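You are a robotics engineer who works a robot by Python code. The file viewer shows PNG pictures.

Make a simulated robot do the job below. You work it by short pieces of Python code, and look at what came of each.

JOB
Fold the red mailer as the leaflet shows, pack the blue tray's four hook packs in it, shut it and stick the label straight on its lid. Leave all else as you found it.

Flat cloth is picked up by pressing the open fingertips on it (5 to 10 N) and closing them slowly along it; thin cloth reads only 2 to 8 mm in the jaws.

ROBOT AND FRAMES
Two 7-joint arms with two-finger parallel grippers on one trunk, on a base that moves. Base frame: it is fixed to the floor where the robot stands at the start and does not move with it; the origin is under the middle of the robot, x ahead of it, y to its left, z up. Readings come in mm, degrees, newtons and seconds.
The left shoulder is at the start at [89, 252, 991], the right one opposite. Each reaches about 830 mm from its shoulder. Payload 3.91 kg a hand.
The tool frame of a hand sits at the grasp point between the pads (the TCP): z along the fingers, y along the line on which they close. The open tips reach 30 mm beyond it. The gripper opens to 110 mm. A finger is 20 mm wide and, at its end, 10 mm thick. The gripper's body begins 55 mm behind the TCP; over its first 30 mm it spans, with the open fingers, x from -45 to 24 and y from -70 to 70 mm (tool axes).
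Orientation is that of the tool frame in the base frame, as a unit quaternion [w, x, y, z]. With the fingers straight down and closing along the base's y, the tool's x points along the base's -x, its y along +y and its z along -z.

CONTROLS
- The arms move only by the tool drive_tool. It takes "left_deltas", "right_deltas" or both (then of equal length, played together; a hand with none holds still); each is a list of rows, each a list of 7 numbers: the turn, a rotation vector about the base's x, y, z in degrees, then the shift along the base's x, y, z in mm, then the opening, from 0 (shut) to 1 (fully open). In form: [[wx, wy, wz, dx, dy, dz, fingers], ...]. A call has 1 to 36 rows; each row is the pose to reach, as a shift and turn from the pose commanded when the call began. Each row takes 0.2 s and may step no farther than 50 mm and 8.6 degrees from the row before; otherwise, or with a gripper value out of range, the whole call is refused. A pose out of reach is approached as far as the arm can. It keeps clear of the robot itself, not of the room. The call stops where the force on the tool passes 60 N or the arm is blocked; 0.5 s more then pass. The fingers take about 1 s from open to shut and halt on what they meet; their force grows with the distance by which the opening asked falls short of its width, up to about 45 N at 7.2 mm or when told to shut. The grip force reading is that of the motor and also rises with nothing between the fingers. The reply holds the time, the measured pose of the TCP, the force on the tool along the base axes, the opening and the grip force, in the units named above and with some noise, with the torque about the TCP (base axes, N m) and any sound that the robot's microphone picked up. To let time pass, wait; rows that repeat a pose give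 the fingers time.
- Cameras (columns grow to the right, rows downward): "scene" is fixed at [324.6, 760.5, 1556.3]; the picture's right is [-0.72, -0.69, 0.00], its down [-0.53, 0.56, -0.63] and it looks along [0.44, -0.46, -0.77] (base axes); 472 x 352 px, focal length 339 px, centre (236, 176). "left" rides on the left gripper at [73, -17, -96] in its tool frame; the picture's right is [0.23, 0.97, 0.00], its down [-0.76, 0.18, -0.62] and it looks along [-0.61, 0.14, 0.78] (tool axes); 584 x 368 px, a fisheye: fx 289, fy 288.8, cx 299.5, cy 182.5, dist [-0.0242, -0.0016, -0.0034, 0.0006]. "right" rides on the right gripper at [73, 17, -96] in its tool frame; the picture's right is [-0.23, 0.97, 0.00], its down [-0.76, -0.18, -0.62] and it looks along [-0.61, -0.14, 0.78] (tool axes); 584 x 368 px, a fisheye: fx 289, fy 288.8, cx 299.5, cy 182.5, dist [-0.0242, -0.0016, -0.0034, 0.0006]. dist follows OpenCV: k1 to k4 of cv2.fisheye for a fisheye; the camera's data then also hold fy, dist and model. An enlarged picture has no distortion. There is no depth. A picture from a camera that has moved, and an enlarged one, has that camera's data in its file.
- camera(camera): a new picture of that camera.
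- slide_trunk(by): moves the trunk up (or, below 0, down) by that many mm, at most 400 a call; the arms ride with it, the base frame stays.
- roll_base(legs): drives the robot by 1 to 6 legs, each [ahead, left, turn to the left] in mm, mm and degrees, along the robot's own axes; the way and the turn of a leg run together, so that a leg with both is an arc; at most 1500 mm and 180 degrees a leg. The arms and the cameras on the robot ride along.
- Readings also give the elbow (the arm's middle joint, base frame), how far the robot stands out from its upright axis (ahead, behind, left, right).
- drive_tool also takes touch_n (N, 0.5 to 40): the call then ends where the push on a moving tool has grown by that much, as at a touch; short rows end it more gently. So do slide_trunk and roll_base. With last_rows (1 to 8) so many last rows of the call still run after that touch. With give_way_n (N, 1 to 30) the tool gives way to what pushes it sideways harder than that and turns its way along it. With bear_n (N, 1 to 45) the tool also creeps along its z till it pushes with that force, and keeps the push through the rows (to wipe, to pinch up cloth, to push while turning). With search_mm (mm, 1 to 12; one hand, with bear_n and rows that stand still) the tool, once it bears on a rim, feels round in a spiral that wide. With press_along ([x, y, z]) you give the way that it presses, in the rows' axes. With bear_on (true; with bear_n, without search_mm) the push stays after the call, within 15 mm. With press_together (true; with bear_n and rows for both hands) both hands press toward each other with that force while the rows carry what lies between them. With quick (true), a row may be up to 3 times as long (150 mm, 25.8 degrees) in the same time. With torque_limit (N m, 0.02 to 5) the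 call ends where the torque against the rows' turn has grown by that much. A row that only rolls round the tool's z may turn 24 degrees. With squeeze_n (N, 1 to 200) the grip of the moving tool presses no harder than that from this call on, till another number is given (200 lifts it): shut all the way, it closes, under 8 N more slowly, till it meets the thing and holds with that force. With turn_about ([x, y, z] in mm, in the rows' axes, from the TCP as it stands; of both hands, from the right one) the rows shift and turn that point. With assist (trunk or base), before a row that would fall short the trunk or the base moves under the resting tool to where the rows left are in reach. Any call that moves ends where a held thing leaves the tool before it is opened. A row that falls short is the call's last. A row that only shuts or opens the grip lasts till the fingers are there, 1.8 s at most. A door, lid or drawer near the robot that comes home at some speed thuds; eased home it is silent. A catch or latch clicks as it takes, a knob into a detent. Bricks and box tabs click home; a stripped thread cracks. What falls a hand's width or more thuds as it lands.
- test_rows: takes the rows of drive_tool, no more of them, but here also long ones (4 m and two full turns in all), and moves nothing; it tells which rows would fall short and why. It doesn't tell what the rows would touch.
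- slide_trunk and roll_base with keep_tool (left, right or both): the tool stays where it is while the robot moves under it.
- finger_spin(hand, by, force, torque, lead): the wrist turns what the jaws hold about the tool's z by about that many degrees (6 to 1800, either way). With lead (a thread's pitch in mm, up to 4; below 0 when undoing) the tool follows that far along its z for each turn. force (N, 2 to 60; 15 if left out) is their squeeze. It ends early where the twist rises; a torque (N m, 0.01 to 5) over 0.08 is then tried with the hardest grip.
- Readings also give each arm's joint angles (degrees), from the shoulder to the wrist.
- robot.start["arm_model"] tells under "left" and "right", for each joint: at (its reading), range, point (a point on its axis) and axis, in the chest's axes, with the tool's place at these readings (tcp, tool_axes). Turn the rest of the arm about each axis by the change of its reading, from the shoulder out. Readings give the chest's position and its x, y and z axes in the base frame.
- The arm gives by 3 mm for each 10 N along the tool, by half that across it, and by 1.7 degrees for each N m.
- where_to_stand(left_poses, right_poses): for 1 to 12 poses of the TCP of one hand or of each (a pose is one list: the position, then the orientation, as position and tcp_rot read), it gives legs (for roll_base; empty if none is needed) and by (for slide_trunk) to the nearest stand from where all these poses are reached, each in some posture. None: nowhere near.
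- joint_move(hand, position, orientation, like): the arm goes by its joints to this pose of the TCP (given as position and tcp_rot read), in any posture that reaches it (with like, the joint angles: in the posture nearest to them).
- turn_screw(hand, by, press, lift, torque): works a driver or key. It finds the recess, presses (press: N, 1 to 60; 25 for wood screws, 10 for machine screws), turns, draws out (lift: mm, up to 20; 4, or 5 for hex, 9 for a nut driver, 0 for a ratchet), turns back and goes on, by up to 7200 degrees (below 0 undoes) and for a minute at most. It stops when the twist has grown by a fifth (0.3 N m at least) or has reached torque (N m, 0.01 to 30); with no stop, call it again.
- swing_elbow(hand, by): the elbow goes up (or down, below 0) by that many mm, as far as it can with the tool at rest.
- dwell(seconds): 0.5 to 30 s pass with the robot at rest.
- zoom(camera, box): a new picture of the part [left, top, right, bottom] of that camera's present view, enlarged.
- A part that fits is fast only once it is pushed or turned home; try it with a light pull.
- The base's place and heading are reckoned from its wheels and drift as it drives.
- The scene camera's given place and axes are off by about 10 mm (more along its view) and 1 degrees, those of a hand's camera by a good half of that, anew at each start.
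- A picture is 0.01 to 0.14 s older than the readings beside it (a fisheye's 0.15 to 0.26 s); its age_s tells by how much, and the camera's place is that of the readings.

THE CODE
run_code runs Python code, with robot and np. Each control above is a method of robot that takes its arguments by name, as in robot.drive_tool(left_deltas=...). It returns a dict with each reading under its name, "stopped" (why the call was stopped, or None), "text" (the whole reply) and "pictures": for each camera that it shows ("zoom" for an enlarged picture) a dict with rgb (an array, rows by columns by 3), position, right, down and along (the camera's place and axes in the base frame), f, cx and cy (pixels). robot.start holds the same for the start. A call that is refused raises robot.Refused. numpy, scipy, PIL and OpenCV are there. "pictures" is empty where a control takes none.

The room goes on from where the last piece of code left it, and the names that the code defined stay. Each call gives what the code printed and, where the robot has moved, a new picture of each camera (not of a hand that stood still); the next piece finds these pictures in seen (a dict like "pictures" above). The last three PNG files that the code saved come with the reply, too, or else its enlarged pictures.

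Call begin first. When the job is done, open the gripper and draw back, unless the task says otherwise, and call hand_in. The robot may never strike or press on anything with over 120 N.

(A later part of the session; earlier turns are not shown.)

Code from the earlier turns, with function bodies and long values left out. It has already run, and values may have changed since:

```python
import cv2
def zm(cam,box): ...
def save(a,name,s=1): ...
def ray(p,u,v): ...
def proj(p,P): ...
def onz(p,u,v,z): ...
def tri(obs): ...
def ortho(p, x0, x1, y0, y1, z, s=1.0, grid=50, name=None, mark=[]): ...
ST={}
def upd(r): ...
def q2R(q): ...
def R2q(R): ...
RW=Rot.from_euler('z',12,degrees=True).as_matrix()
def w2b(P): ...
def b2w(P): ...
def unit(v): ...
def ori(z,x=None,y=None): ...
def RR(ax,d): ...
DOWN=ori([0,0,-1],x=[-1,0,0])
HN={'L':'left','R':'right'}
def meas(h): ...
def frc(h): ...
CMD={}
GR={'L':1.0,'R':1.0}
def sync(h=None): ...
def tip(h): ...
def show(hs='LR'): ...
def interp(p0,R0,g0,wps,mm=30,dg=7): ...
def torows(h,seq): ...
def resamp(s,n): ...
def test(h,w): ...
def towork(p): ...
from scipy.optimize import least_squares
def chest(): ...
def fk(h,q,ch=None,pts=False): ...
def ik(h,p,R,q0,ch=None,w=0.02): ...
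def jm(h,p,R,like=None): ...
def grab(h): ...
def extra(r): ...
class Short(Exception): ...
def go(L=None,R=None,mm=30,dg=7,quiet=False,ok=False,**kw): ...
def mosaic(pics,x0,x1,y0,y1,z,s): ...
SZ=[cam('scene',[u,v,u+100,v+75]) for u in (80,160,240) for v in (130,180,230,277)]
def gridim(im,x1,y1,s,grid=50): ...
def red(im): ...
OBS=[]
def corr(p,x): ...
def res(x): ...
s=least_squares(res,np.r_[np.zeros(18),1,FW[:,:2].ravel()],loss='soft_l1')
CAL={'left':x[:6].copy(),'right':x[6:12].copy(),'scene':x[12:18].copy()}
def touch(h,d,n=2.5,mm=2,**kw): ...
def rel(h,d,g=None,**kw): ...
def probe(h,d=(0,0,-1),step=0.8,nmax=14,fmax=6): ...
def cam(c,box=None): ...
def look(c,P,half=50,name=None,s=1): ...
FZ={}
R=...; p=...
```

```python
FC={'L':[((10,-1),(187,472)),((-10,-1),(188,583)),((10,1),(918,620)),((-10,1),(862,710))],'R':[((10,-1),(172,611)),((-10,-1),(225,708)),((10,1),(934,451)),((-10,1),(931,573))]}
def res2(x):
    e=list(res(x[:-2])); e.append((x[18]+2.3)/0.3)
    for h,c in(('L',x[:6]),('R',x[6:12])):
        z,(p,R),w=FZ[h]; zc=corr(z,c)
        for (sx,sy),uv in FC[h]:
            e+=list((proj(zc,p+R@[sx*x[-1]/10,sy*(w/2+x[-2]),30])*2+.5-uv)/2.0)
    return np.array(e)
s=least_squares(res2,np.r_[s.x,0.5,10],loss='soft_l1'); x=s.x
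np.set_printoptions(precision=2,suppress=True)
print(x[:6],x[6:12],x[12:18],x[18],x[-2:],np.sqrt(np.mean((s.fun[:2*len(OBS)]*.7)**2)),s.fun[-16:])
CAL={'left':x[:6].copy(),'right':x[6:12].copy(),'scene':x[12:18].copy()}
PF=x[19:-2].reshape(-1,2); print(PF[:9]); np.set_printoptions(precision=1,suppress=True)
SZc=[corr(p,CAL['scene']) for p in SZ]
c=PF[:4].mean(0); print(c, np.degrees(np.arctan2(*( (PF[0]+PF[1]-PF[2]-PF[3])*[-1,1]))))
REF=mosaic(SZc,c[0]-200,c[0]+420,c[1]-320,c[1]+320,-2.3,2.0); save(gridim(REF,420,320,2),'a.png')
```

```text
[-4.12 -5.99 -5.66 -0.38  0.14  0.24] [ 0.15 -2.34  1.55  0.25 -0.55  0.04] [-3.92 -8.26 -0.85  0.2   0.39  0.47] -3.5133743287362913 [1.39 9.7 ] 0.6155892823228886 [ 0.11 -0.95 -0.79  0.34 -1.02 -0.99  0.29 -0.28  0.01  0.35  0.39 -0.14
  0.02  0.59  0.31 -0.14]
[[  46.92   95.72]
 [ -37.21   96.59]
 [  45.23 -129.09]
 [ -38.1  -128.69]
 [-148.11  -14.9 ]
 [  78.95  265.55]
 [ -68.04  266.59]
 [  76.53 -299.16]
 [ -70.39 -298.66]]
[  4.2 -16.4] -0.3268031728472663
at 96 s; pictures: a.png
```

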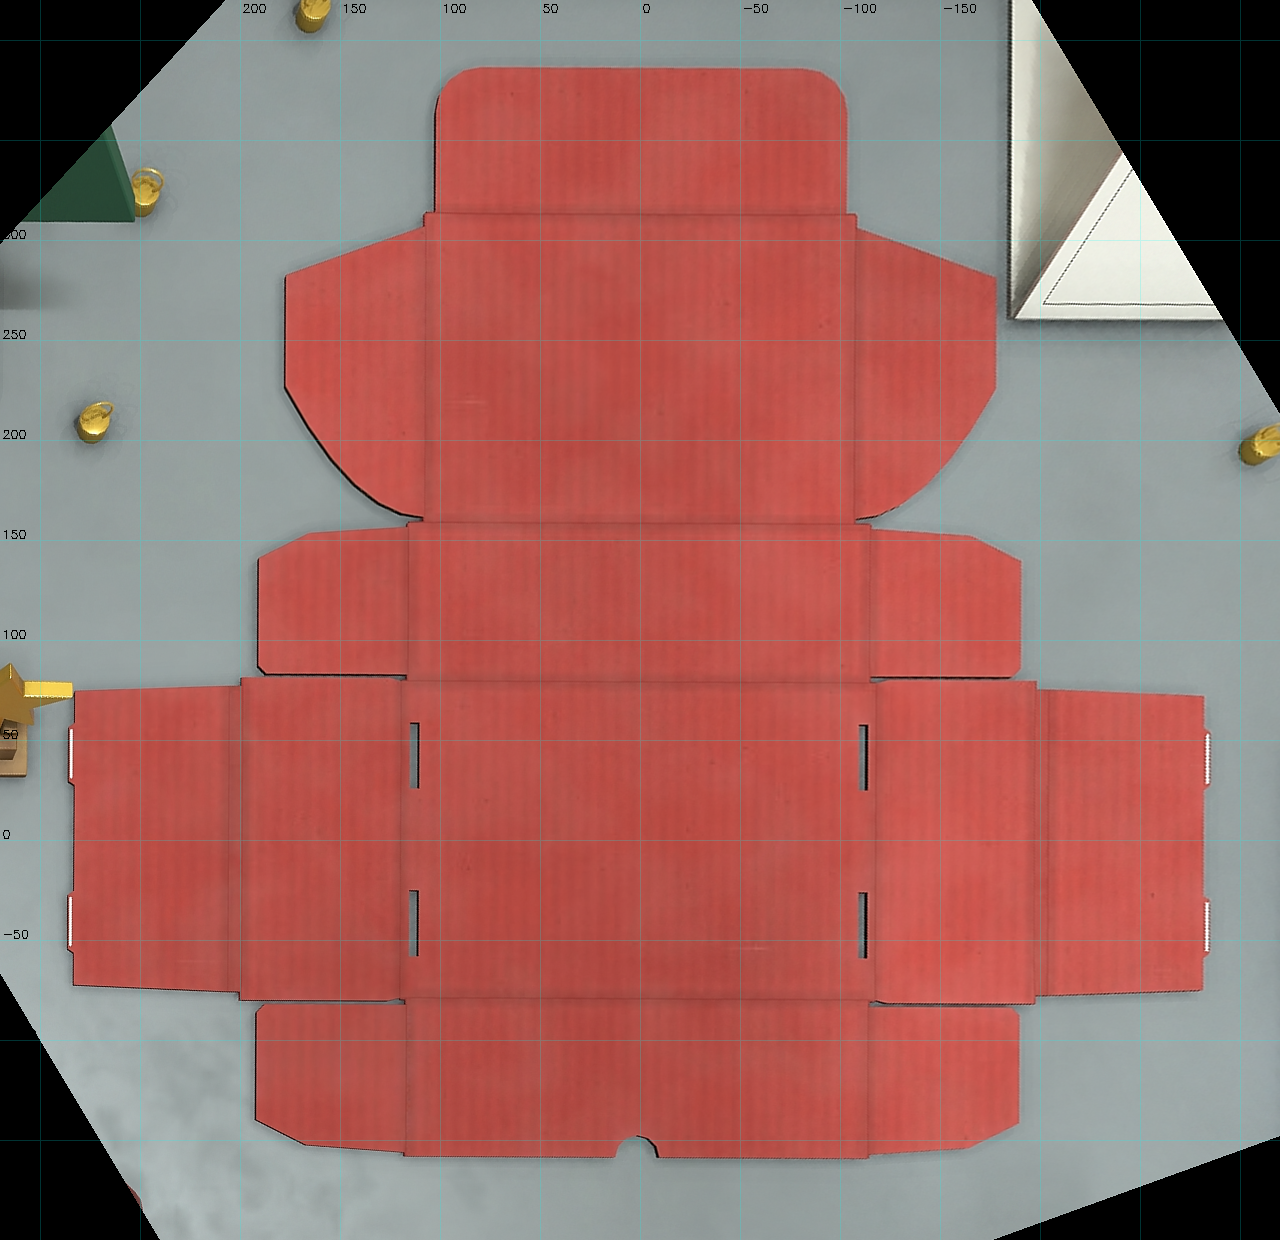

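```python
BOX0=np.array([4.2,-16.4]); 
go(L=[([-170,170,200],None),([-220,200,220],DOWN,1)],R=([-220,-200,220],DOWN,1))
r=upd(robot.roll_base(legs=[[120,0,0]])); print(r['text']); sync()
```

```text
L tcp [-220.4  196.8  218.6] tip [-220.3  196.9  188.6] z [0.0, 0.0, -1.0] x [-1.0, -0.01, -0.0] F [-0.1  0.2  0.2] w 110.1 gf 0.0 err [-0.4 -3.2 -1.4] 
   J [117.9, 54.5, -86.1, 134.2, 94.4, -93.2, 80.4] elb [-303.4  493.9  391.4]
R tcp [-219.  -197.8  218.2] tip [-219.  -197.8  188.2] z [-0.0, -0.0, -1.0] x [-1.0, 0.0, 0.0] F [-0.3 -0.4  1.5] w 110.1 gf 0.0 err [ 1.   2.2 -1.8] 
   J [116.9, 50.1, -85.0, 133.3, 94.3, -93.8, 83.4] elb [-285.7 -498.1  385. ]
time: 102.3
left_position: [489.7, 574.7, 982.1]
left_tcp_rot: [-0.001, -0.109, 0.994, 0.0]
left_force: [0.8, -0.7, 0.2]
left_wrist_torque: [0.01, 0.0, 0.0]
left_width: 110.1
left_finger_force: 0.1
left_joint angles: [117.8, 54.5, -86.1, 134.2, 94.4, -93.2, 80.4]
left_elbow: [346.5, 846.6, 1155.3]
right_position: [571.3, 186.8, 983.3]
right_tcp_rot: [-0.001, -0.103, 0.995, -0.001]
right_force: [0.5, -0.4, -0.1]
right_wrist_torque: [0.02, 0.01, -0.02]
right_width: 110.1
right_finger_force: 0.1
right_joint angles: [116.9, 50.1, -85.0, 133.3, 94.3, -93.8, 83.4]
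right_elbow: [569.9, -122.3, 1152.1]
trunk travel left (down, up): [-408.0, 106.0]
robot x, y, heading: [176.1, 295.8, 11.8]
stands out: [410.0, 287.0, 571.0, 554.0]
chest position: [220.4, 304.7, 1154.2]
chest axes: [[0.8791, 0.1853, -0.4391], [-0.2063, 0.9785, 0.0], [0.4296, 0.0906, 0.8984]]
at 102 s; pictures: scene, right, left
```

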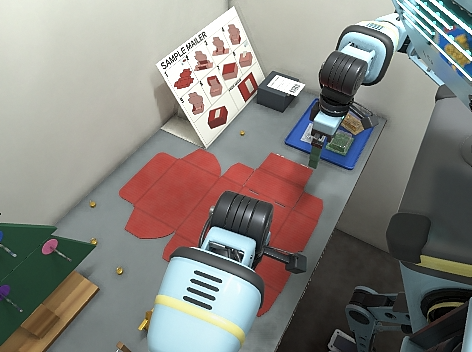

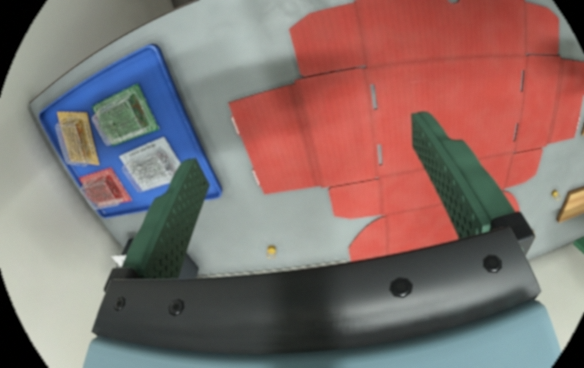

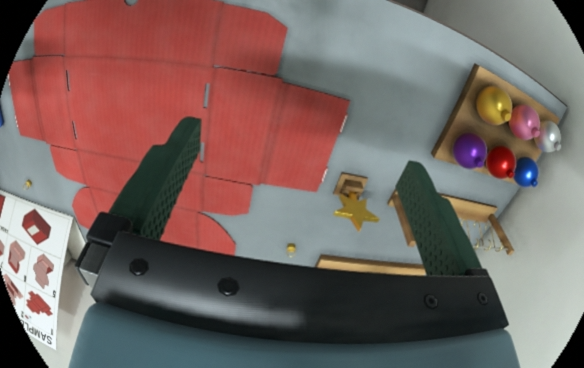

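```python
def T(R=np.eye(3),t=(0,0,0)):
    M=np.eye(4); M[:3,:3]=R; M[:3,3]=t; return M
def ap(M,P): P=np.asarray(P,float); return P@M[:3,:3].T+M[:3,3]
def child(M,org,yaw,ang): return M@T(RR('z',yaw),[org[0],org[1],0])@T(RR('y',-ang))
def rect(l,w): return [(0,-w),(l,-w),(l,w),(0,w)]
BX=dict(x=0,y=0,yaw=0,F=0,B=0,FL=0,FR=0,BL=0,BR=0,L=0,R=0,L1=0,L2=0,R1=0,R2=0,lid=0,DL=0,DR=0,tuck=0)
def panels(b=None,**kw):
    b={**(b or BX),**kw}; P={}
    M=T(RR('z',b['yaw']),[b['x'],b['y'],1.0]); P['floor']=(M,[(-79.5,-119),(79.5,-119),(79.5,119),(-79.5,119)])
    for i,(sx,sy) in enumerate([(1,1),(-1,1),(1,-1),(-1,-1)]): P['slot%d'%i]=(M,[(sx*25.5,sy*110.5),(sx*58,sy*110.5),(sx*58,sy*114.5),(sx*25.5,sy*114.5)])
    ear=[(0,2),(70,2),(74.5,6),(74.5,60.5),(50,73.5),(0,77)]
    MF=child(M,(-79.5,0),180,b['F']); P['F']=(MF,[(0,-116),(79,-116),(79,-11),(68,-4),(68,4),(79,11),(79,116),(0,116)])
    MB=child(M,(79.5,0),0,b['B']); P['B']=(MB,rect(79.5,116))
    for n,Mp,s in(('FR',MF,1),('FL',MF,-1),('BL',MB,1),('BR',MB,-1)):
        P[n]=(child(Mp,(0,s*116),s*90,b[n]),[(a,-s*c) for a,c in ear])
    ML=child(MB,(79.5,0),0,b['lid']); P['lid']=(ML,rect(154.5,108))
    dust=[(0,2),(12,4),(24,9),(36,19),(48,34),(70,67),(70,123),(0,147)]
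    for n,s in(('DL',1),('DR',-1)): P[n]=(child(ML,(0,s*108),s*90,b[n]),[(a,-s*c) for a,c in dust])
    P['tuck']=(child(ML,(154.5,0),0,b['tuck']),[(0,-103),(52,-103),(66,-97),(73,-82),(73,82),(66,97),(52,103),(0,103)])
    for n,s in(('L',1),('R',-1)):
        M1=child(M,(0,s*119),s*90,b[n]); P[n]=(M1,rect(80,80.5))
        M2=child(M1,(80,0),0,b[n+'1']); P[n+'1']=(M2,rect(6.5,76.5))
        M3=child(M2,(6.5,0),0,b[n+'2']); P[n+'2']=(M3,[(0,-76.5),(77.5,-73.5),(77.5,-56),(80.5,-54),(80.5,-29),(77.5,-27),(77.5,27),(80.5,29),(80.5,54),(77.5,56),(77.5,73.5),(0,76.5)])
    return P
def poly3(P,n): M,pl=P[n]; return ap(M,np.c_[np.array(pl,float),np.zeros(len(pl))])
def overlay(p,name=None,s=2,only=None,pts=[],**kw):
    im=cv2.resize(np.ascontiguousarray(p['rgb']),None,fx=s,fy=s,interpolation=cv2.INTER_CUBIC); P=panels(**kw)
    for n in P:
        if only is not None and n not in only: continue
        Q=poly3(P,n); Q=np.vstack([Q,Q[:1]]); D=np.vstack([np.linspace(a,b,12) for a,b in zip(Q[:-1],Q[1:])])
        D=D[(D-p['position'])@p['along']>10]
        if len(D)>1: cv2.polylines(im,[((proj(p,D)*s+(s-1)/2)*8).astype(np.int32)],False,(0,255,255),1,cv2.LINE_AA,3)
    for q in pts:
        u,v=proj(p,q)*s+(s-1)/2; cv2.circle(im,(int(u),int(v)),3,(255,255,0),-1)
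    if name: save(im,name)
    return im
# re-register with patches of the flat blank
def match_feats(p,REF,feats,off,z):
    out=[]; RREF=cv2.GaussianBlur(red(REF),(0,0),1.5)
    for f in feats:
        c=np.r_[f+off,z]; uv=proj(p,c); u,v=int(round((320-f[1])*2)),int(round((420-f[0])*2))
        if not(12<uv[0]<p['rgb'].shape[1]-12 and 12<uv[1]<260) or np.linalg.norm(c-p['position'])>450: continue
        raw=ortho(p,c[0]-34,c[0]+34,c[1]-34,c[1]+34,z,2,0)
        m=cv2.matchTemplate(red(raw),RREF[v-40:v+41,u-40:u+41],cv2.TM_CCOEFF_NORMED); _,mx,_,loc=cv2.minMaxLoc(m)
        pt=raw[loc[1]:loc[1]+81,loc[0]:loc[0]+81].astype(int)
        if mx<0.8 or ((pt[...,1]>pt[...,0]+15)&(pt.sum(-1)<330)).mean()>0.01 or (pt.sum(-1)<60).mean()>0.01: continue
        out.append(((420-v/2,320-u/2),(c[0]+34-(loc[1]+40)/2,c[1]+34-(loc[0]+40)/2)))
    return np.array(out)
def fit2d(A,B):
    a=A-A.mean(0); b=B-B.mean(0); th=np.arctan2((a[:,0]*b[:,1]-a[:,1]*b[:,0]).sum(),(a*b).sum())
    R=RR('z',np.degrees(th))[:2,:2]; t=B.mean(0)-R@A.mean(0); return t,np.degrees(th),np.linalg.norm(A@R.T+t-B,axis=1)
FB=PF-BOX0
ms=[match_feats(cam(c),REF,FB,BOX0,-3) for c in('left','right')]
for m in ms+[np.vstack(ms)]: t,th,e=fit2d(m[:,0],m[:,1]); print(t,th,e)
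```

```text
[  4.4 -19.7] -0.1686743674111008 [1.1 1.  0.5 1.  0.7 0.5]
[  5.3 -18.3] -0.08608289211492696 [1.2 0.8 0.5 0.8 0.9 1.1 1.1 0.7 0.4]
[  5.1 -18.8] -0.02806682453861544 [0.5 1.8 1.2 1.2 1.5 0.3 0.9 0.4 0.4 1.2 1.3 1.3 1.6 0.8 0.3]
at 102 s; pictures: none, as the robot has not moved
```

```python
WO=w2b([5.1,-17.8,-4.4]); RW=RW@RR('z',-0.3); sync()
SCOFF=np.array([0.9,-1.4,0])
def cam(c,box=None):
    if box is None: r=robot.camera(camera=c); p=r['pictures'][c]
    else: r=robot.zoom(camera=c,box=[int(b) for b in box]); p=r['pictures']['zoom']
    q=corr(towork(p),CAL[c]); q['cam']=c
    if c=='scene': q['position']=q['position']+SCOFF
    return q
def at(P,R,loc=(0,0,30),g=None): return (np.asarray(P,float)-R@np.asarray(loc,float),R,g)
def hold(h,n=3,**kw):
    return go(**{h:[CMD[h]]*n},quiet=True,**kw)
def load(h,N,d=(0,0,-1),k=0.3,it=5):
    d=unit(d)
    for i in range(it):
        hold(h); f=-frc(h)@d
        if abs(f-N)<max(1.0,0.12*N): break
        p,R=CMD[h]; go(**{h:(p+d*np.clip((N-f)*k,-4,3),R)},quiet=True)
    print(h,'load',round(f,1),'tip',tip(h),'F',frc(h))
SIDE={'L':ori([0,0,-1],x=[0,1,0]),'R':ori([0,0,-1],x=[0,-1,0])}
RL=RR('x',-22)@SIDE['L']; print(RL[:,2])
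go(L=[at([-20,60,120],RL,g=0),at([-15,50,18],RL,g=0)],R=at([-105,-130,150],SIDE['R'],g=1))
touch('L',[0,0,-20]); load('L',15)
overlay(cam('left'),'a.png'); overlay(cam('right'),'b.png')
```

```text
[ 0.  -0.4 -0.9]
L tcp [-15.4  62.2  47.2] tip [-15.5  50.8  19.4] z [-0.0, -0.38, -0.93] x [0.0, 0.93, -0.38] F [0.4 0.6 0.6] w 0.2 gf 33.9 err [-0.4  0.9  1.4] 
   J [95.4, 33.0, -92.6, 103.9, 77.3, -60.0, -19.9] elb [-131.3  414.7  279.9]
R tcp [-104.  -130.5  180.2] tip [-104.1 -130.3  150.2] z [-0.0, 0.01, -1.0] x [-0.0, -1.0, -0.01] F [ 0.6  0.2 -0.5] w 110.1 gf 0.0 err [ 1.  -0.5  0.2] 
   J [111.7, 40.2, -88.6, 130.5, 86.8, -90.9, 0.4] elb [-134.4 -441.1  365.4]
  >> ["stopped in row 9 (left hand): the force on the tool changed by as much as was asked; the commanded pose now lies on the row's line, as far along as the tool got"]
L touch tip [-13.9  49.6   7.3] F [0.7 0.5 0.7]
L load 14.8 tip [-14.   49.6   7.1] F [-2.5  2.4 14.8]
at 113 s; pictures: scene, right, left, a.png, b.png
```

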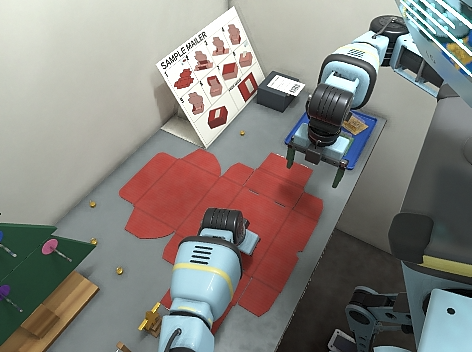

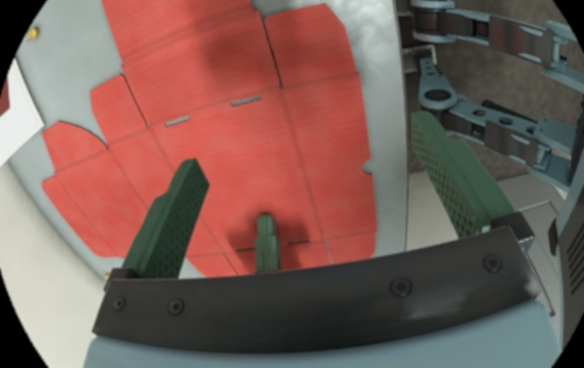

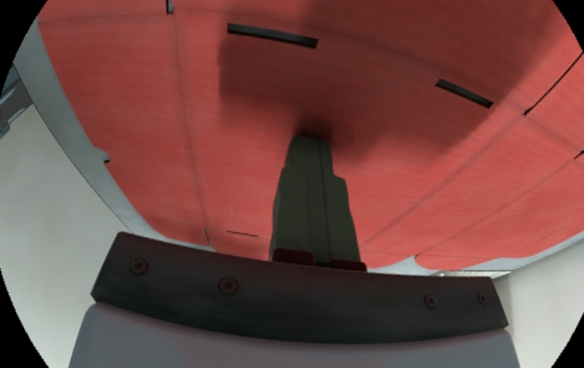

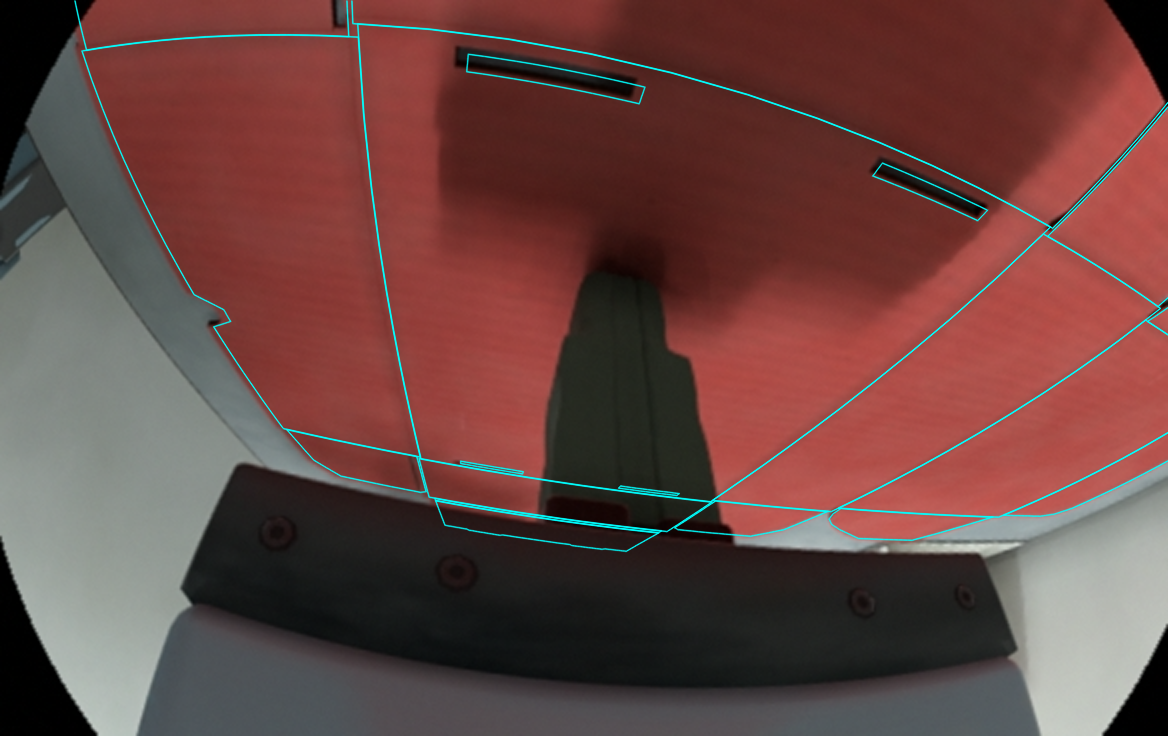

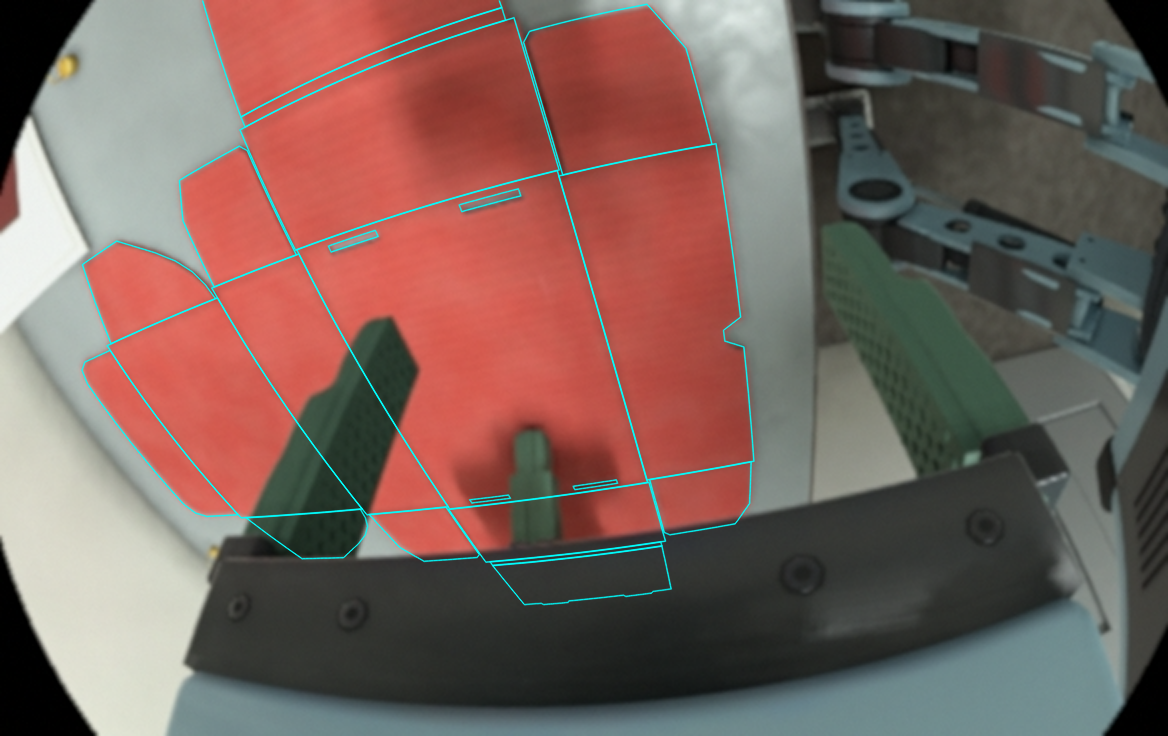

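```python
def loc(h,l): p,R=meas(h); return p+R@np.asarray(l,float)
RA=RR('y',-4)@SIDE['R']; PL=(0,55,30)
go(R=[at([-165,-55,80],RA,PL),at([-165,-55,10],RA,PL)])
touch('R',[0,0,-15]); print(loc('R',PL))
load('R',1.5); z0=loc('R',PL)[2]; print(loc('R',PL))
rel('R',[0,0,0.8],quiet=True); hold('R'); print(loc('R',PL),frc('R'))
touch('R',[12,0,0],n=3,mm=1); print(loc('R',PL),frc('L'))
look('right',loc('R',PL),40,'a.png',1.5)
```

```text
R tcp [-112.2  -53.5   44.5] tip [-110.2  -53.3   14.6] z [0.07, 0.01, -1.0] x [-0.0, -1.0, -0.01] F [-0.1  0.  -0.1] w 110.1 gf 0.1 err [0.1 1.5 0.7] 
   J [98.8, 24.7, -101.2, 120.1, 63.2, -82.8, 9.2] elb [-108.2 -359.9  289.4]
  >> ["stopped in row 8 (right hand): the force on the tool changed by as much as was asked; the commanded pose now lies on the row's line, as far along as the tool got"]
R touch tip [-109.2  -55.4    4.3] F [ 0.6 -0.6  0.1]
[-164.1  -55.3    0.6]
R load 1.6 tip [-109.9  -54.6    4.1] F [ 0.5 -0.7  1.6]
[-164.8  -54.6    0.6]
[-165.   -54.5    0.6] [-1.2 -1.2  1.1]
  >> ["stopped in row 9 (right hand): the force on the tool changed by as much as was asked; the commanded pose now lies on the row's line, as far along as the tool got"]
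R touch tip [-103.5  -54.7    3.9] F [-0.3 -0.6  0.2]
[-158.4  -54.7    0.2] [-0.5  0.8 -0.4]
at 125 s; pictures: scene, right, a.png
```

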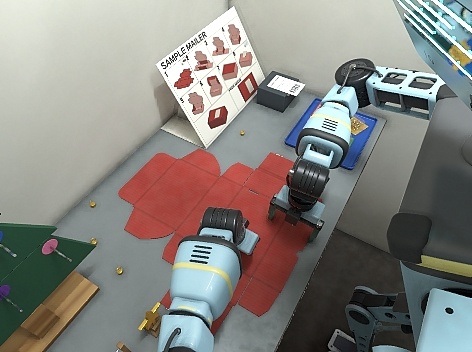

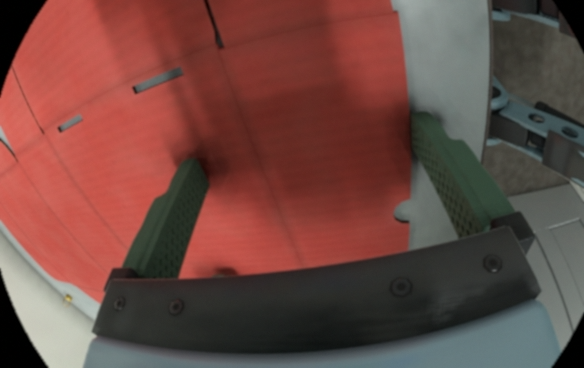

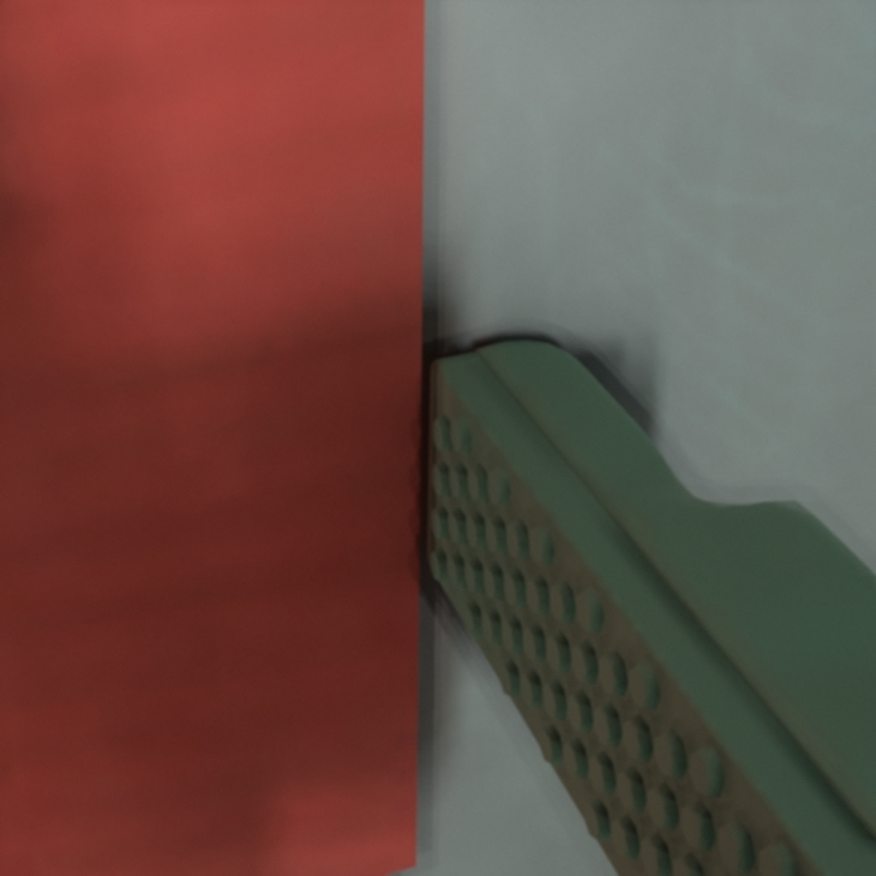

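```python
def bear(h,N,d=(0,0,-1),n=6,on=True):
    sync(h); kw=dict(bear_n=N,press_along=[float(a) for a in RW@unit(d)])
    if on: kw['bear_on']=True
    r=go(**{h:[CMD[h]]*n},quiet=True,**kw); print(h,'bear tip',tip(h),'F',frc(h)); return r
show('L')
bear('L',18)
load('R',6,(1,0,0),k=0.15); print(loc('R',PL),frc('L'))
c0=CMD['R'][0]+CMD['R'][1]@np.array(PL); H=np.array([-79.5,c0[1],1.5]); print(c0)
for a in (2,5,10):
    P=H+RR('y',a)@(c0-H)
    go(R=[at(P,RA,PL)]*3,quiet=True); print(a,loc('R',PL),frc('R'),frc('L'))
overlay(cam('right'),'a.png',F=10,only=['F','floor'])
```

```text
L tcp [-15.3  60.6  34.8] tip [-15.4  49.3   7. ] z [-0.0, -0.38, -0.93] x [0.0, 0.93, -0.38] F [-0.5  0.8 -0.4] w 0.2 gf 34.0 err [-1.4 -0.3  7. ] 
   J [94.0, 32.5, -92.7, 102.6, 76.3, -59.3, -20.5] elb [-134.3  411.5  273.3]
L bear tip [-15.2  49.2   6.7] F [-3.3  2.8 17.7]
R load 3.9 tip [-103.   -55.3    2.5] F [-4.   0.5  1.9]
[-157.9  -55.3   -0.9] [-2.4  3.7 17.3]
[-155.6  -54.7    0.2]
2 [-157.8  -55.8    1.8] [-2.1 -0.3 -1. ] [-1.7  2.1 17.9]
5 [-154.1  -55.4    6. ] [-0.8  0.1  0.3] [-2.1  1.7 16.7]
10 [-154.3  -54.8   13.7] [-0.2  0.6  0.2] [-2.8  2.6 18.5]
at 135 s; pictures: scene, right, a.png
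```

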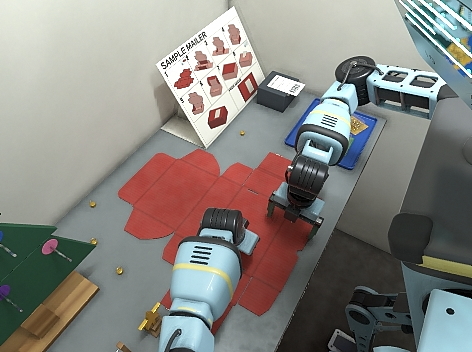

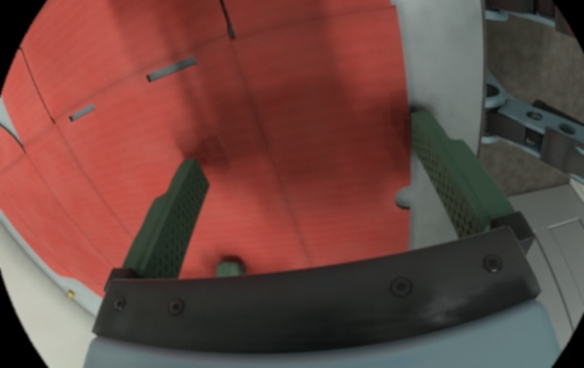

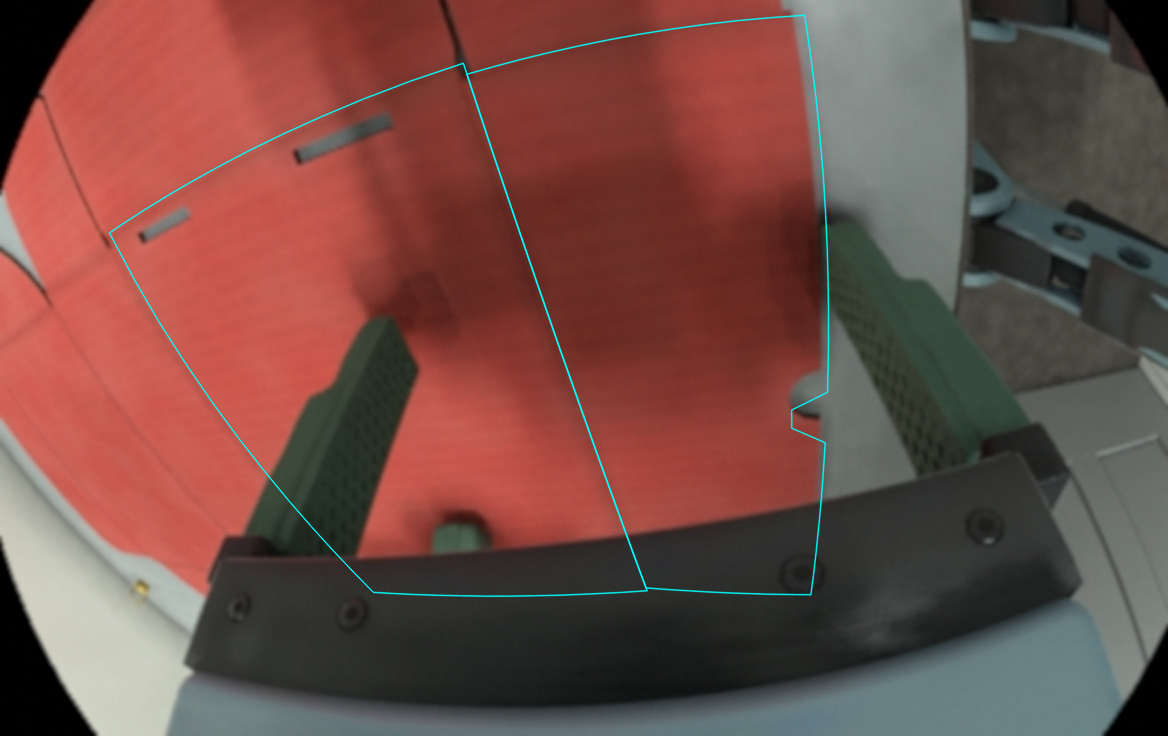

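```python
z=look('scene',[-110,-30,10],45); overlay(z,'a.png')
z=look('left',[-130,-30,10],60); overlay(z,'b.png',s=1.5)
z=look('right',[-110,-80,10],120); overlay(z,'c.png',s=1.5)
```

```text
at 135 s; pictures: a.png, b.png, c.png
```

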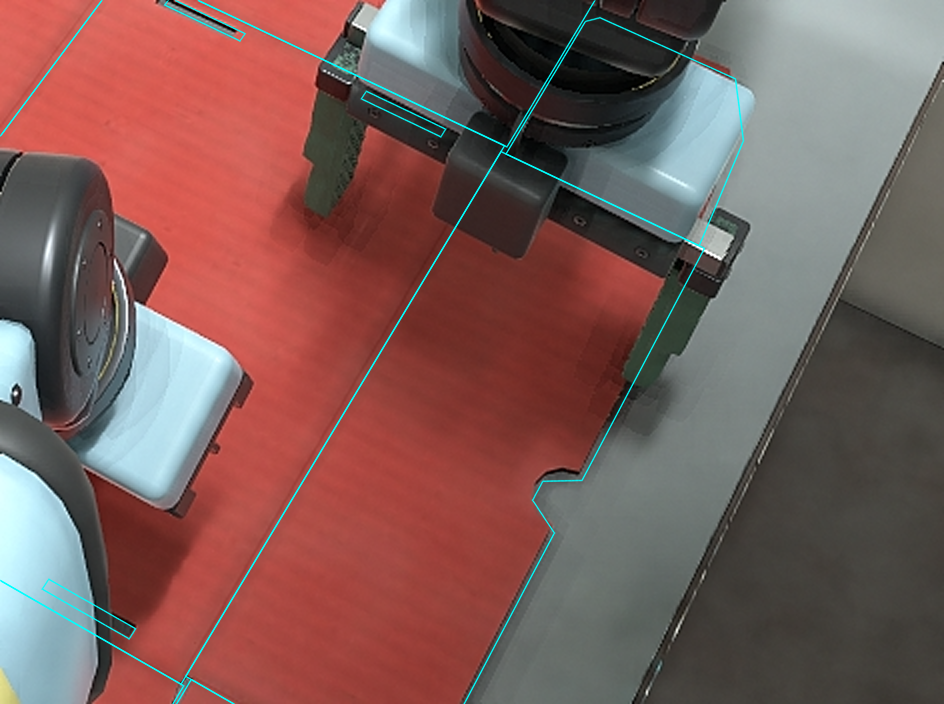

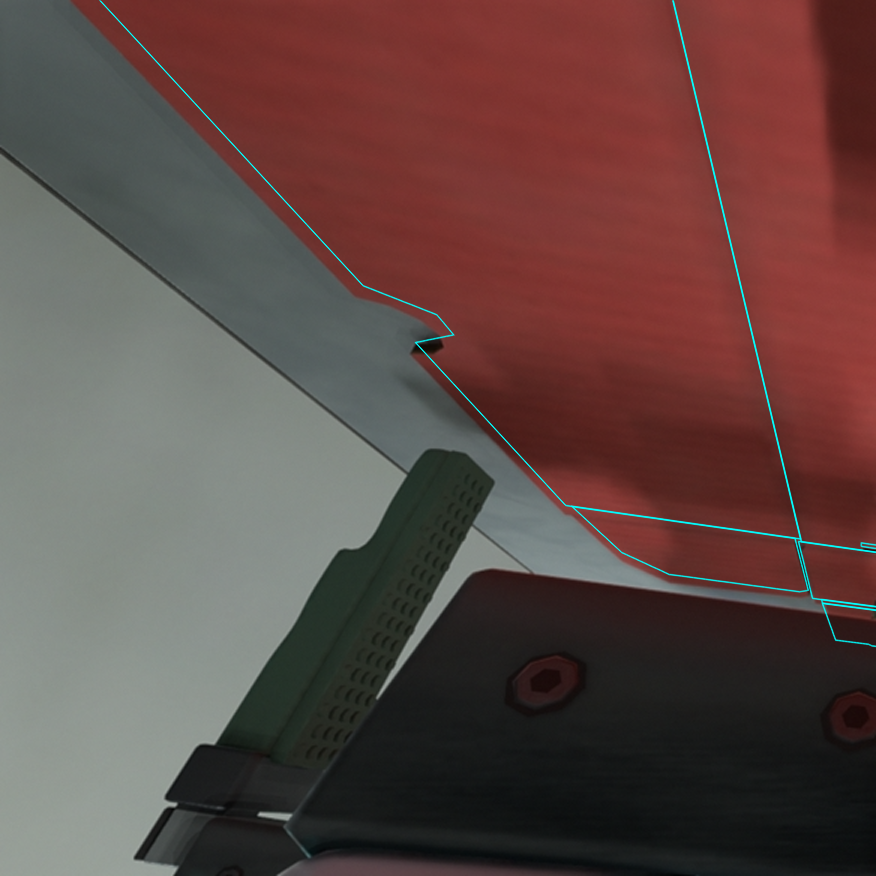

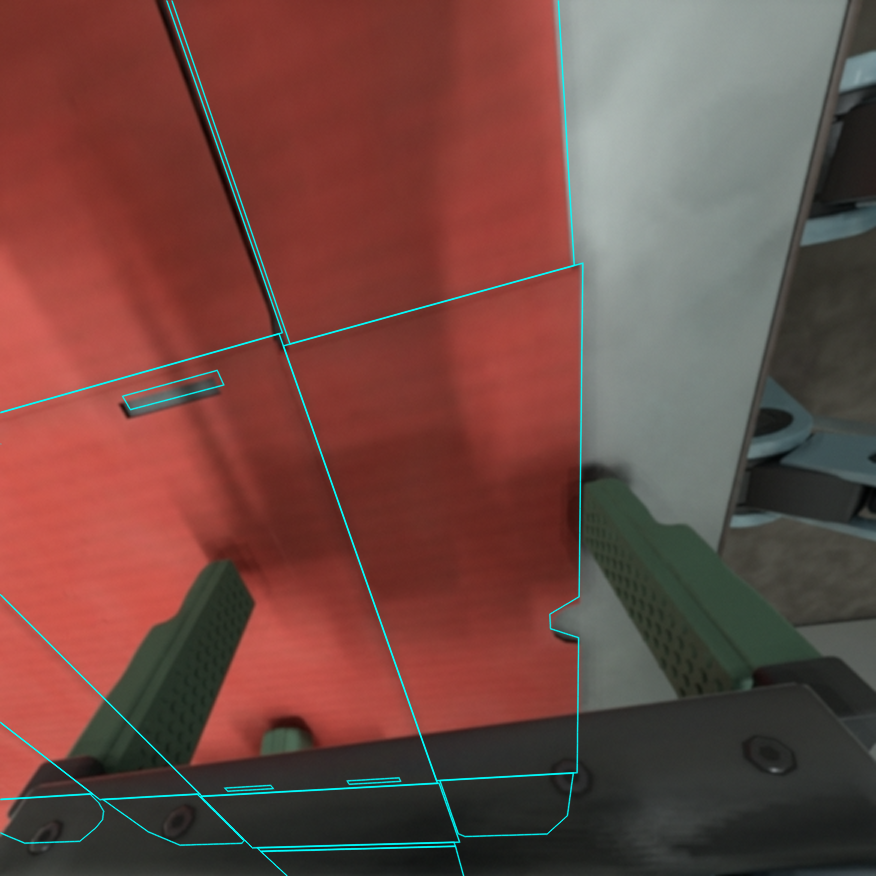

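```python
sync(); rel('R',[-10,0,10],quiet=True)
p,R=CMD['L']; go(L=[(p+[0,0,25],R),at([15,45,30],RL,g=0.72)],quiet=True); hold('L',4)
go(L=at([15,45,12],RL),quiet=True); bear('L',25,n=8)
go(R=[at([-168,-50,15],RA,PL),at([-168,-50,4],RA,PL)],quiet=True)
load('R',1.5,k=0.8,it=8); print(loc('R',PL)); rel('R',[0,0,0.5],quiet=True)
rel('R',[7,0,0],quiet=True,mm=3); print(loc('R',PL),frc('R'))
r=go(R=[CMD['R']]*6,bear_n=7,press_along=list(RW@[1,0,0]),bear_on=True); print(loc('R',PL),frc('L'))
```

```text
OFF L 10.66551483096958 0.5069430163537884
L tcp [15.6 57.1 47.2] tip [15.5 46.  19.3] z [-0.0, -0.37, -0.93] x [-0.0, 0.93, -0.37] F [-0.5  0.6  0.3] w 79.0 gf 0.1 err [0. 0. 0.] 
   J [95.5, 29.9, -90.4, 96.6, 80.3, -62.0, -24.8] elb [-123.8  395.9  278. ]
Traceback (most recent call last):
  File "code28", line 2, in <module>
    p,R=CMD['L']; go(L=[(p+[0,0,25],R),at([15,45,30],RL,g=0.72)],quiet=True); hold('L',4)
                  ~~^^^^^^^^^^^^^^^^^^^^^^^^^^^^^^^^^^^^^^^^^^^^^^^^^^^^^^^^
  File "code14", line 25, in go
    show(''.join(seqs)); raise Short(str(r['stopped']))
                         ^^^^^^^^^^^^^^^^^^^^^^^^^^^^^^
Short: None
at 137 s; pictures: scene, right, left
```

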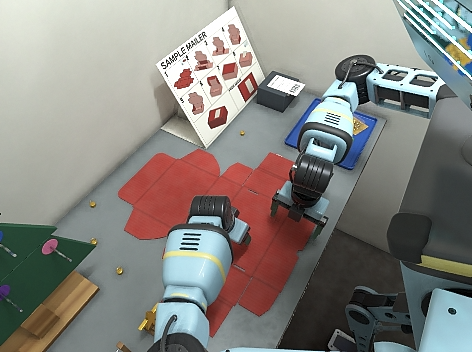

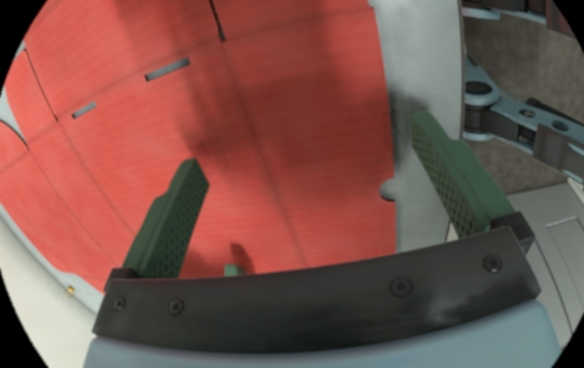

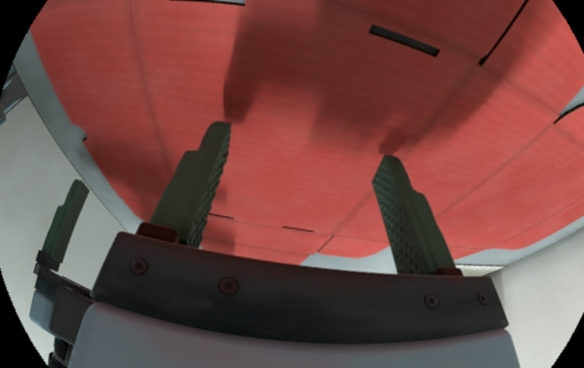

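```python
def free(h,d,g=None,mm=20):
    d=np.asarray(d,float); n=max(1,int(np.ceil(np.linalg.norm(d)/mm))); g=GR[h] if g is None else g
    rows=[[0,0,0]+[float(a) for a in RW@d*(i/n)]+[g] for i in list(range(1,n+1))+[n]]
    r=upd(robot.drive_tool(**{HN[h]+'_deltas':rows})); GR[h]=g
    if extra(r): print(extra(r))
    sync(h); return r
go(L=at([15,45,11],RL),quiet=True); bear('L',25,n=8)
go(R=[at([-168,-50,15],RA,PL),at([-168,-50,4],RA,PL)],quiet=True)
load('R',1.5,k=0.8,it=8); print(loc('R',PL)); rel('R',[0,0,0.5],quiet=True)
rel('R',[7,0,0],quiet=True,mm=3); print(loc('R',PL),frc('R'))
r=go(R=[CMD['R']]*6,bear_n=7,press_along=list(RW@[1,0,0]),bear_on=True); print(loc('R',PL),frc('L'))
```

```text
L bear tip [15.  44.   5.2] F [-2.7  3.1 24.7]
R load 2.1 tip [-114.1  -50.8    5.1] F [0.2 1.1 2.1]
[-169.   -50.9    1.1]
[-162.5  -50.6    1.3] [ 0.   0.  -0.3]
R tcp [-104.7  -49.9   33.8] tip [-102.7  -49.9    3.9] z [0.07, -0.0, -1.0] x [0.0, -1.0, 0.0] F [-6.6 -1.6 -0.2] w 110.2 gf 0.4 err [0. 0. 0.] 
   J [97.4, 23.9, -100.9, 116.8, 62.6, -82.2, 6.7] elb [-107.8 -354.7  277.7]
[-157.6  -50.1    0.3] [-0.2  3.1 24.1]
at 149 s; pictures: scene, right, left
```

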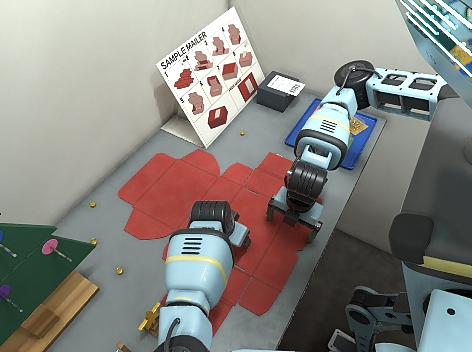

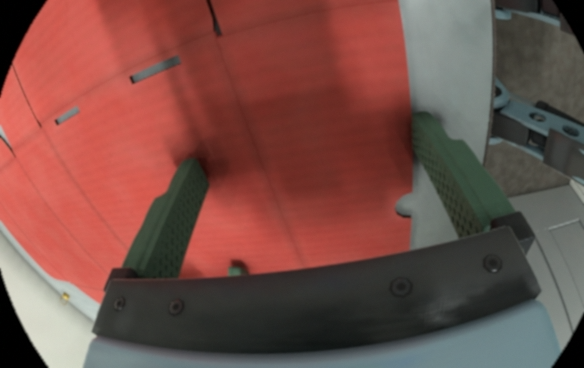

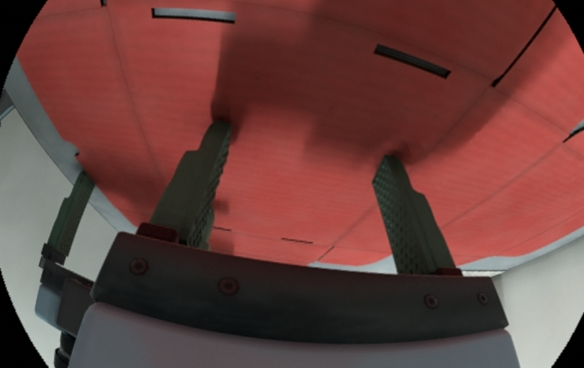

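```python
def raw(h,ds,g=None,**kw):
    g=GR[h] if g is None else g
    rows=[[0,0,0]+[float(a) for a in RW@np.asarray(d,float)]+[g] for d in ds]
    r=upd(robot.drive_tool(**{HN[h]+'_deltas':rows},**kw)); GR[h]=g
    if extra(r): print(extra(r))
    sync(h); return r
def arcF(a,r=78.5): return np.array([-r*np.cos(np.radians(a)),0,r*np.sin(np.radians(a))])
a0=0
for a in (6,15,25):
    raw('R',[arcF(b)-arcF(a0) for b in ((a0+a)/2,a,a,a)]); a0=a
    print(a,loc('R',PL),frc('R'),frc('L'))
overlay(cam('left'),'a.png',F=25,only=['F','floor','FL','FR'])
```

```text
6 [-156.9  -51.     8. ] [-6.  -0.5 -0.7] [-1.   2.5 23.8]
15 [-154.2  -51.3   20.4] [-6.2 -1.9 -1.6] [-1.1  4.3 23.2]
25 [-145.5  -50.8   35. ] [-0.4 -0.7  0.1] [-1.7  3.3 25.6]
at 152 s; pictures: scene, right, a.png
```

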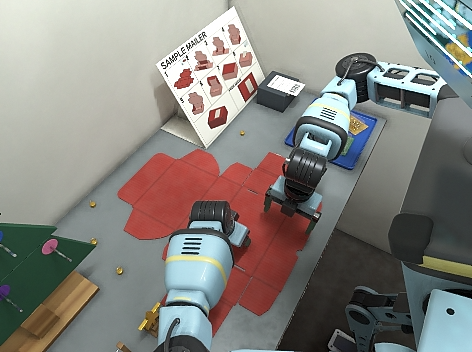

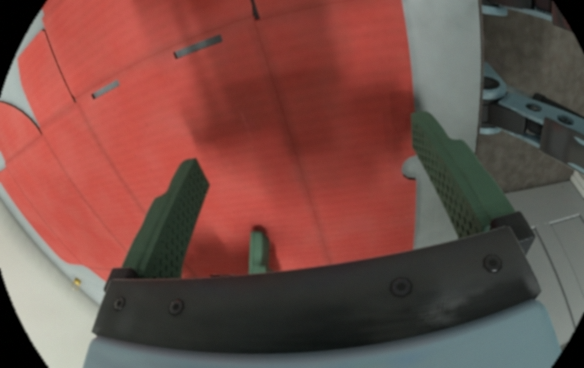

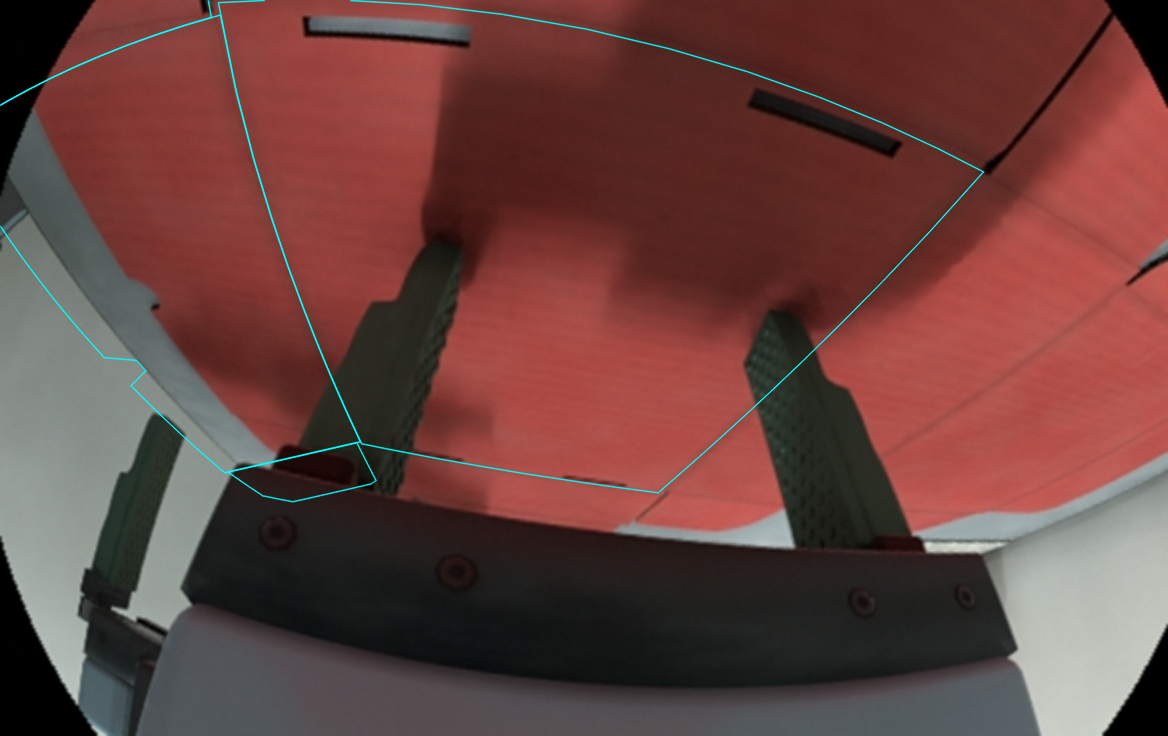

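```python
free('R',[-10,-60,90]); free('L',[0,0,40])
go(L=([60,120,170],RL),R=([-20,-170,190],SIDE['R']))
r=upd(robot.roll_base(legs=[[-90,0,0]])); sync(); show(); print(chest())
def locate(cams=('left','right'),feats=None,z=3):
    Rb=RR('z',BX['yaw'])[:2,:2]; out=[]
    RREF=cv2.GaussianBlur(red(REF),(0,0),1.5)
    for c in cams:
        p=cam(c) if isinstance(c,str) else c
        for f in (FB if feats is None else FB[feats]):
            u,v=int(round((320-f[1])*2)),int(round((420-f[0])*2)); fb=np.array([420-v/2,320-u/2-1.0]); fb=RR('z',0.3)[:2,:2]@fb
            cc=np.r_[Rb@fb+[BX['x'],BX['y']],z]; uv=proj(p,cc)
            if not(12<uv[0]<p['rgb'].shape[1]-12 and 12<uv[1]<260) or np.linalg.norm(cc-p['position'])>450: continue
            raw_=ortho(p,cc[0]-34,cc[0]+34,cc[1]-34,cc[1]+34,z,2,0)
            m=cv2.matchTemplate(red(raw_),RREF[v-40:v+41,u-40:u+41],cv2.TM_CCOEFF_NORMED); _,mx,_,l=cv2.minMaxLoc(m)
            pt=raw_[l[1]:l[1]+81,l[0]:l[0]+81].astype(int)
            if mx<0.75 or ((pt[...,1]>pt[...,0]+15)&(pt.sum(-1)<330)).mean()>0.01 or (pt.sum(-1)<60).mean()>0.05: continue
            out.append((fb,(cc[0]+34-(l[1]+40)/2,cc[1]+34-(l[0]+40)/2)))
    m=np.array(out); t,th,e=fit2d(m[:,0],m[:,1]); print('box',t,round(th,2),e); BX.update(x=t[0],y=t[1],yaw=th)
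locate()
ortho(cam('right'),-300,100,-330,200,0,1.8,name='a.png')
```

```text
L tcp [ 59.9 120.5 169. ] tip [ 59.9 109.3 141.2] z [0.0, -0.37, -0.93] x [-0.0, 0.93, -0.37] F [-0.7  0.2 -0.3] w 79.0 gf 0.2 err [-0.1  0.5 -1. ] 
   J [105.1, 37.2, -81.7, 95.9, 93.6, -74.0, -33.7] elb [-127.4  434.7  336.8]
R tcp [ -19.  -167.8  187.8] tip [ -19.  -167.9  157.8] z [0.0, -0.0, -1.0] x [0.0, -1.0, 0.0] F [-0.4  0.4  0.1] w 110.1 gf 0.1 err [ 1.   2.2 -2.2] 
   J [112.1, 42.8, -86.6, 115.0, 87.7, -92.2, -17.8] elb [-141.5 -450.8  368.5]
L tcp [-28.2 120.  170.1] tip [-28.2 108.7 142.3] z [0.0, -0.38, -0.93] x [-0.0, 0.93, -0.38] F [ 1.2 -0.   0.7] w 79.0 gf 0.0 err [0. 0. 0.] 
   J [105.1, 37.2, -81.7, 95.9, 93.6, -74.0, -33.7] elb [-214.3  435.8  334.9]
R tcp [-109.5 -168.7  189. ] tip [-109.4 -168.8  159. ] z [0.0, -0.0, -1.0] x [0.0, -1.0, 0.0] F [-0.4  0.6  0. ] w 110.1 gf 0.1 err [0. 0. 0.] 
   J [112.1, 42.8, -86.6, 115.1, 87.7, -92.2, -17.7] elb [-229.8 -451.2  367.7]
(array([-514.1,    4.5,  394.1]), array([[ 0.9, -0. ,  0.4],
       [ 0. ,  1. ,  0. ],
       [-0.4,  0. ,  0.9]]))
box [-0.3  2.1] 0.71 [0.8 1.6 2.5 0.9 0.8 0.9 0.7 1.1 1.8 0.6 0.2 0.2 0.4 0.7 1.6]
at 158 s; pictures: scene, right, left, a.png
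```

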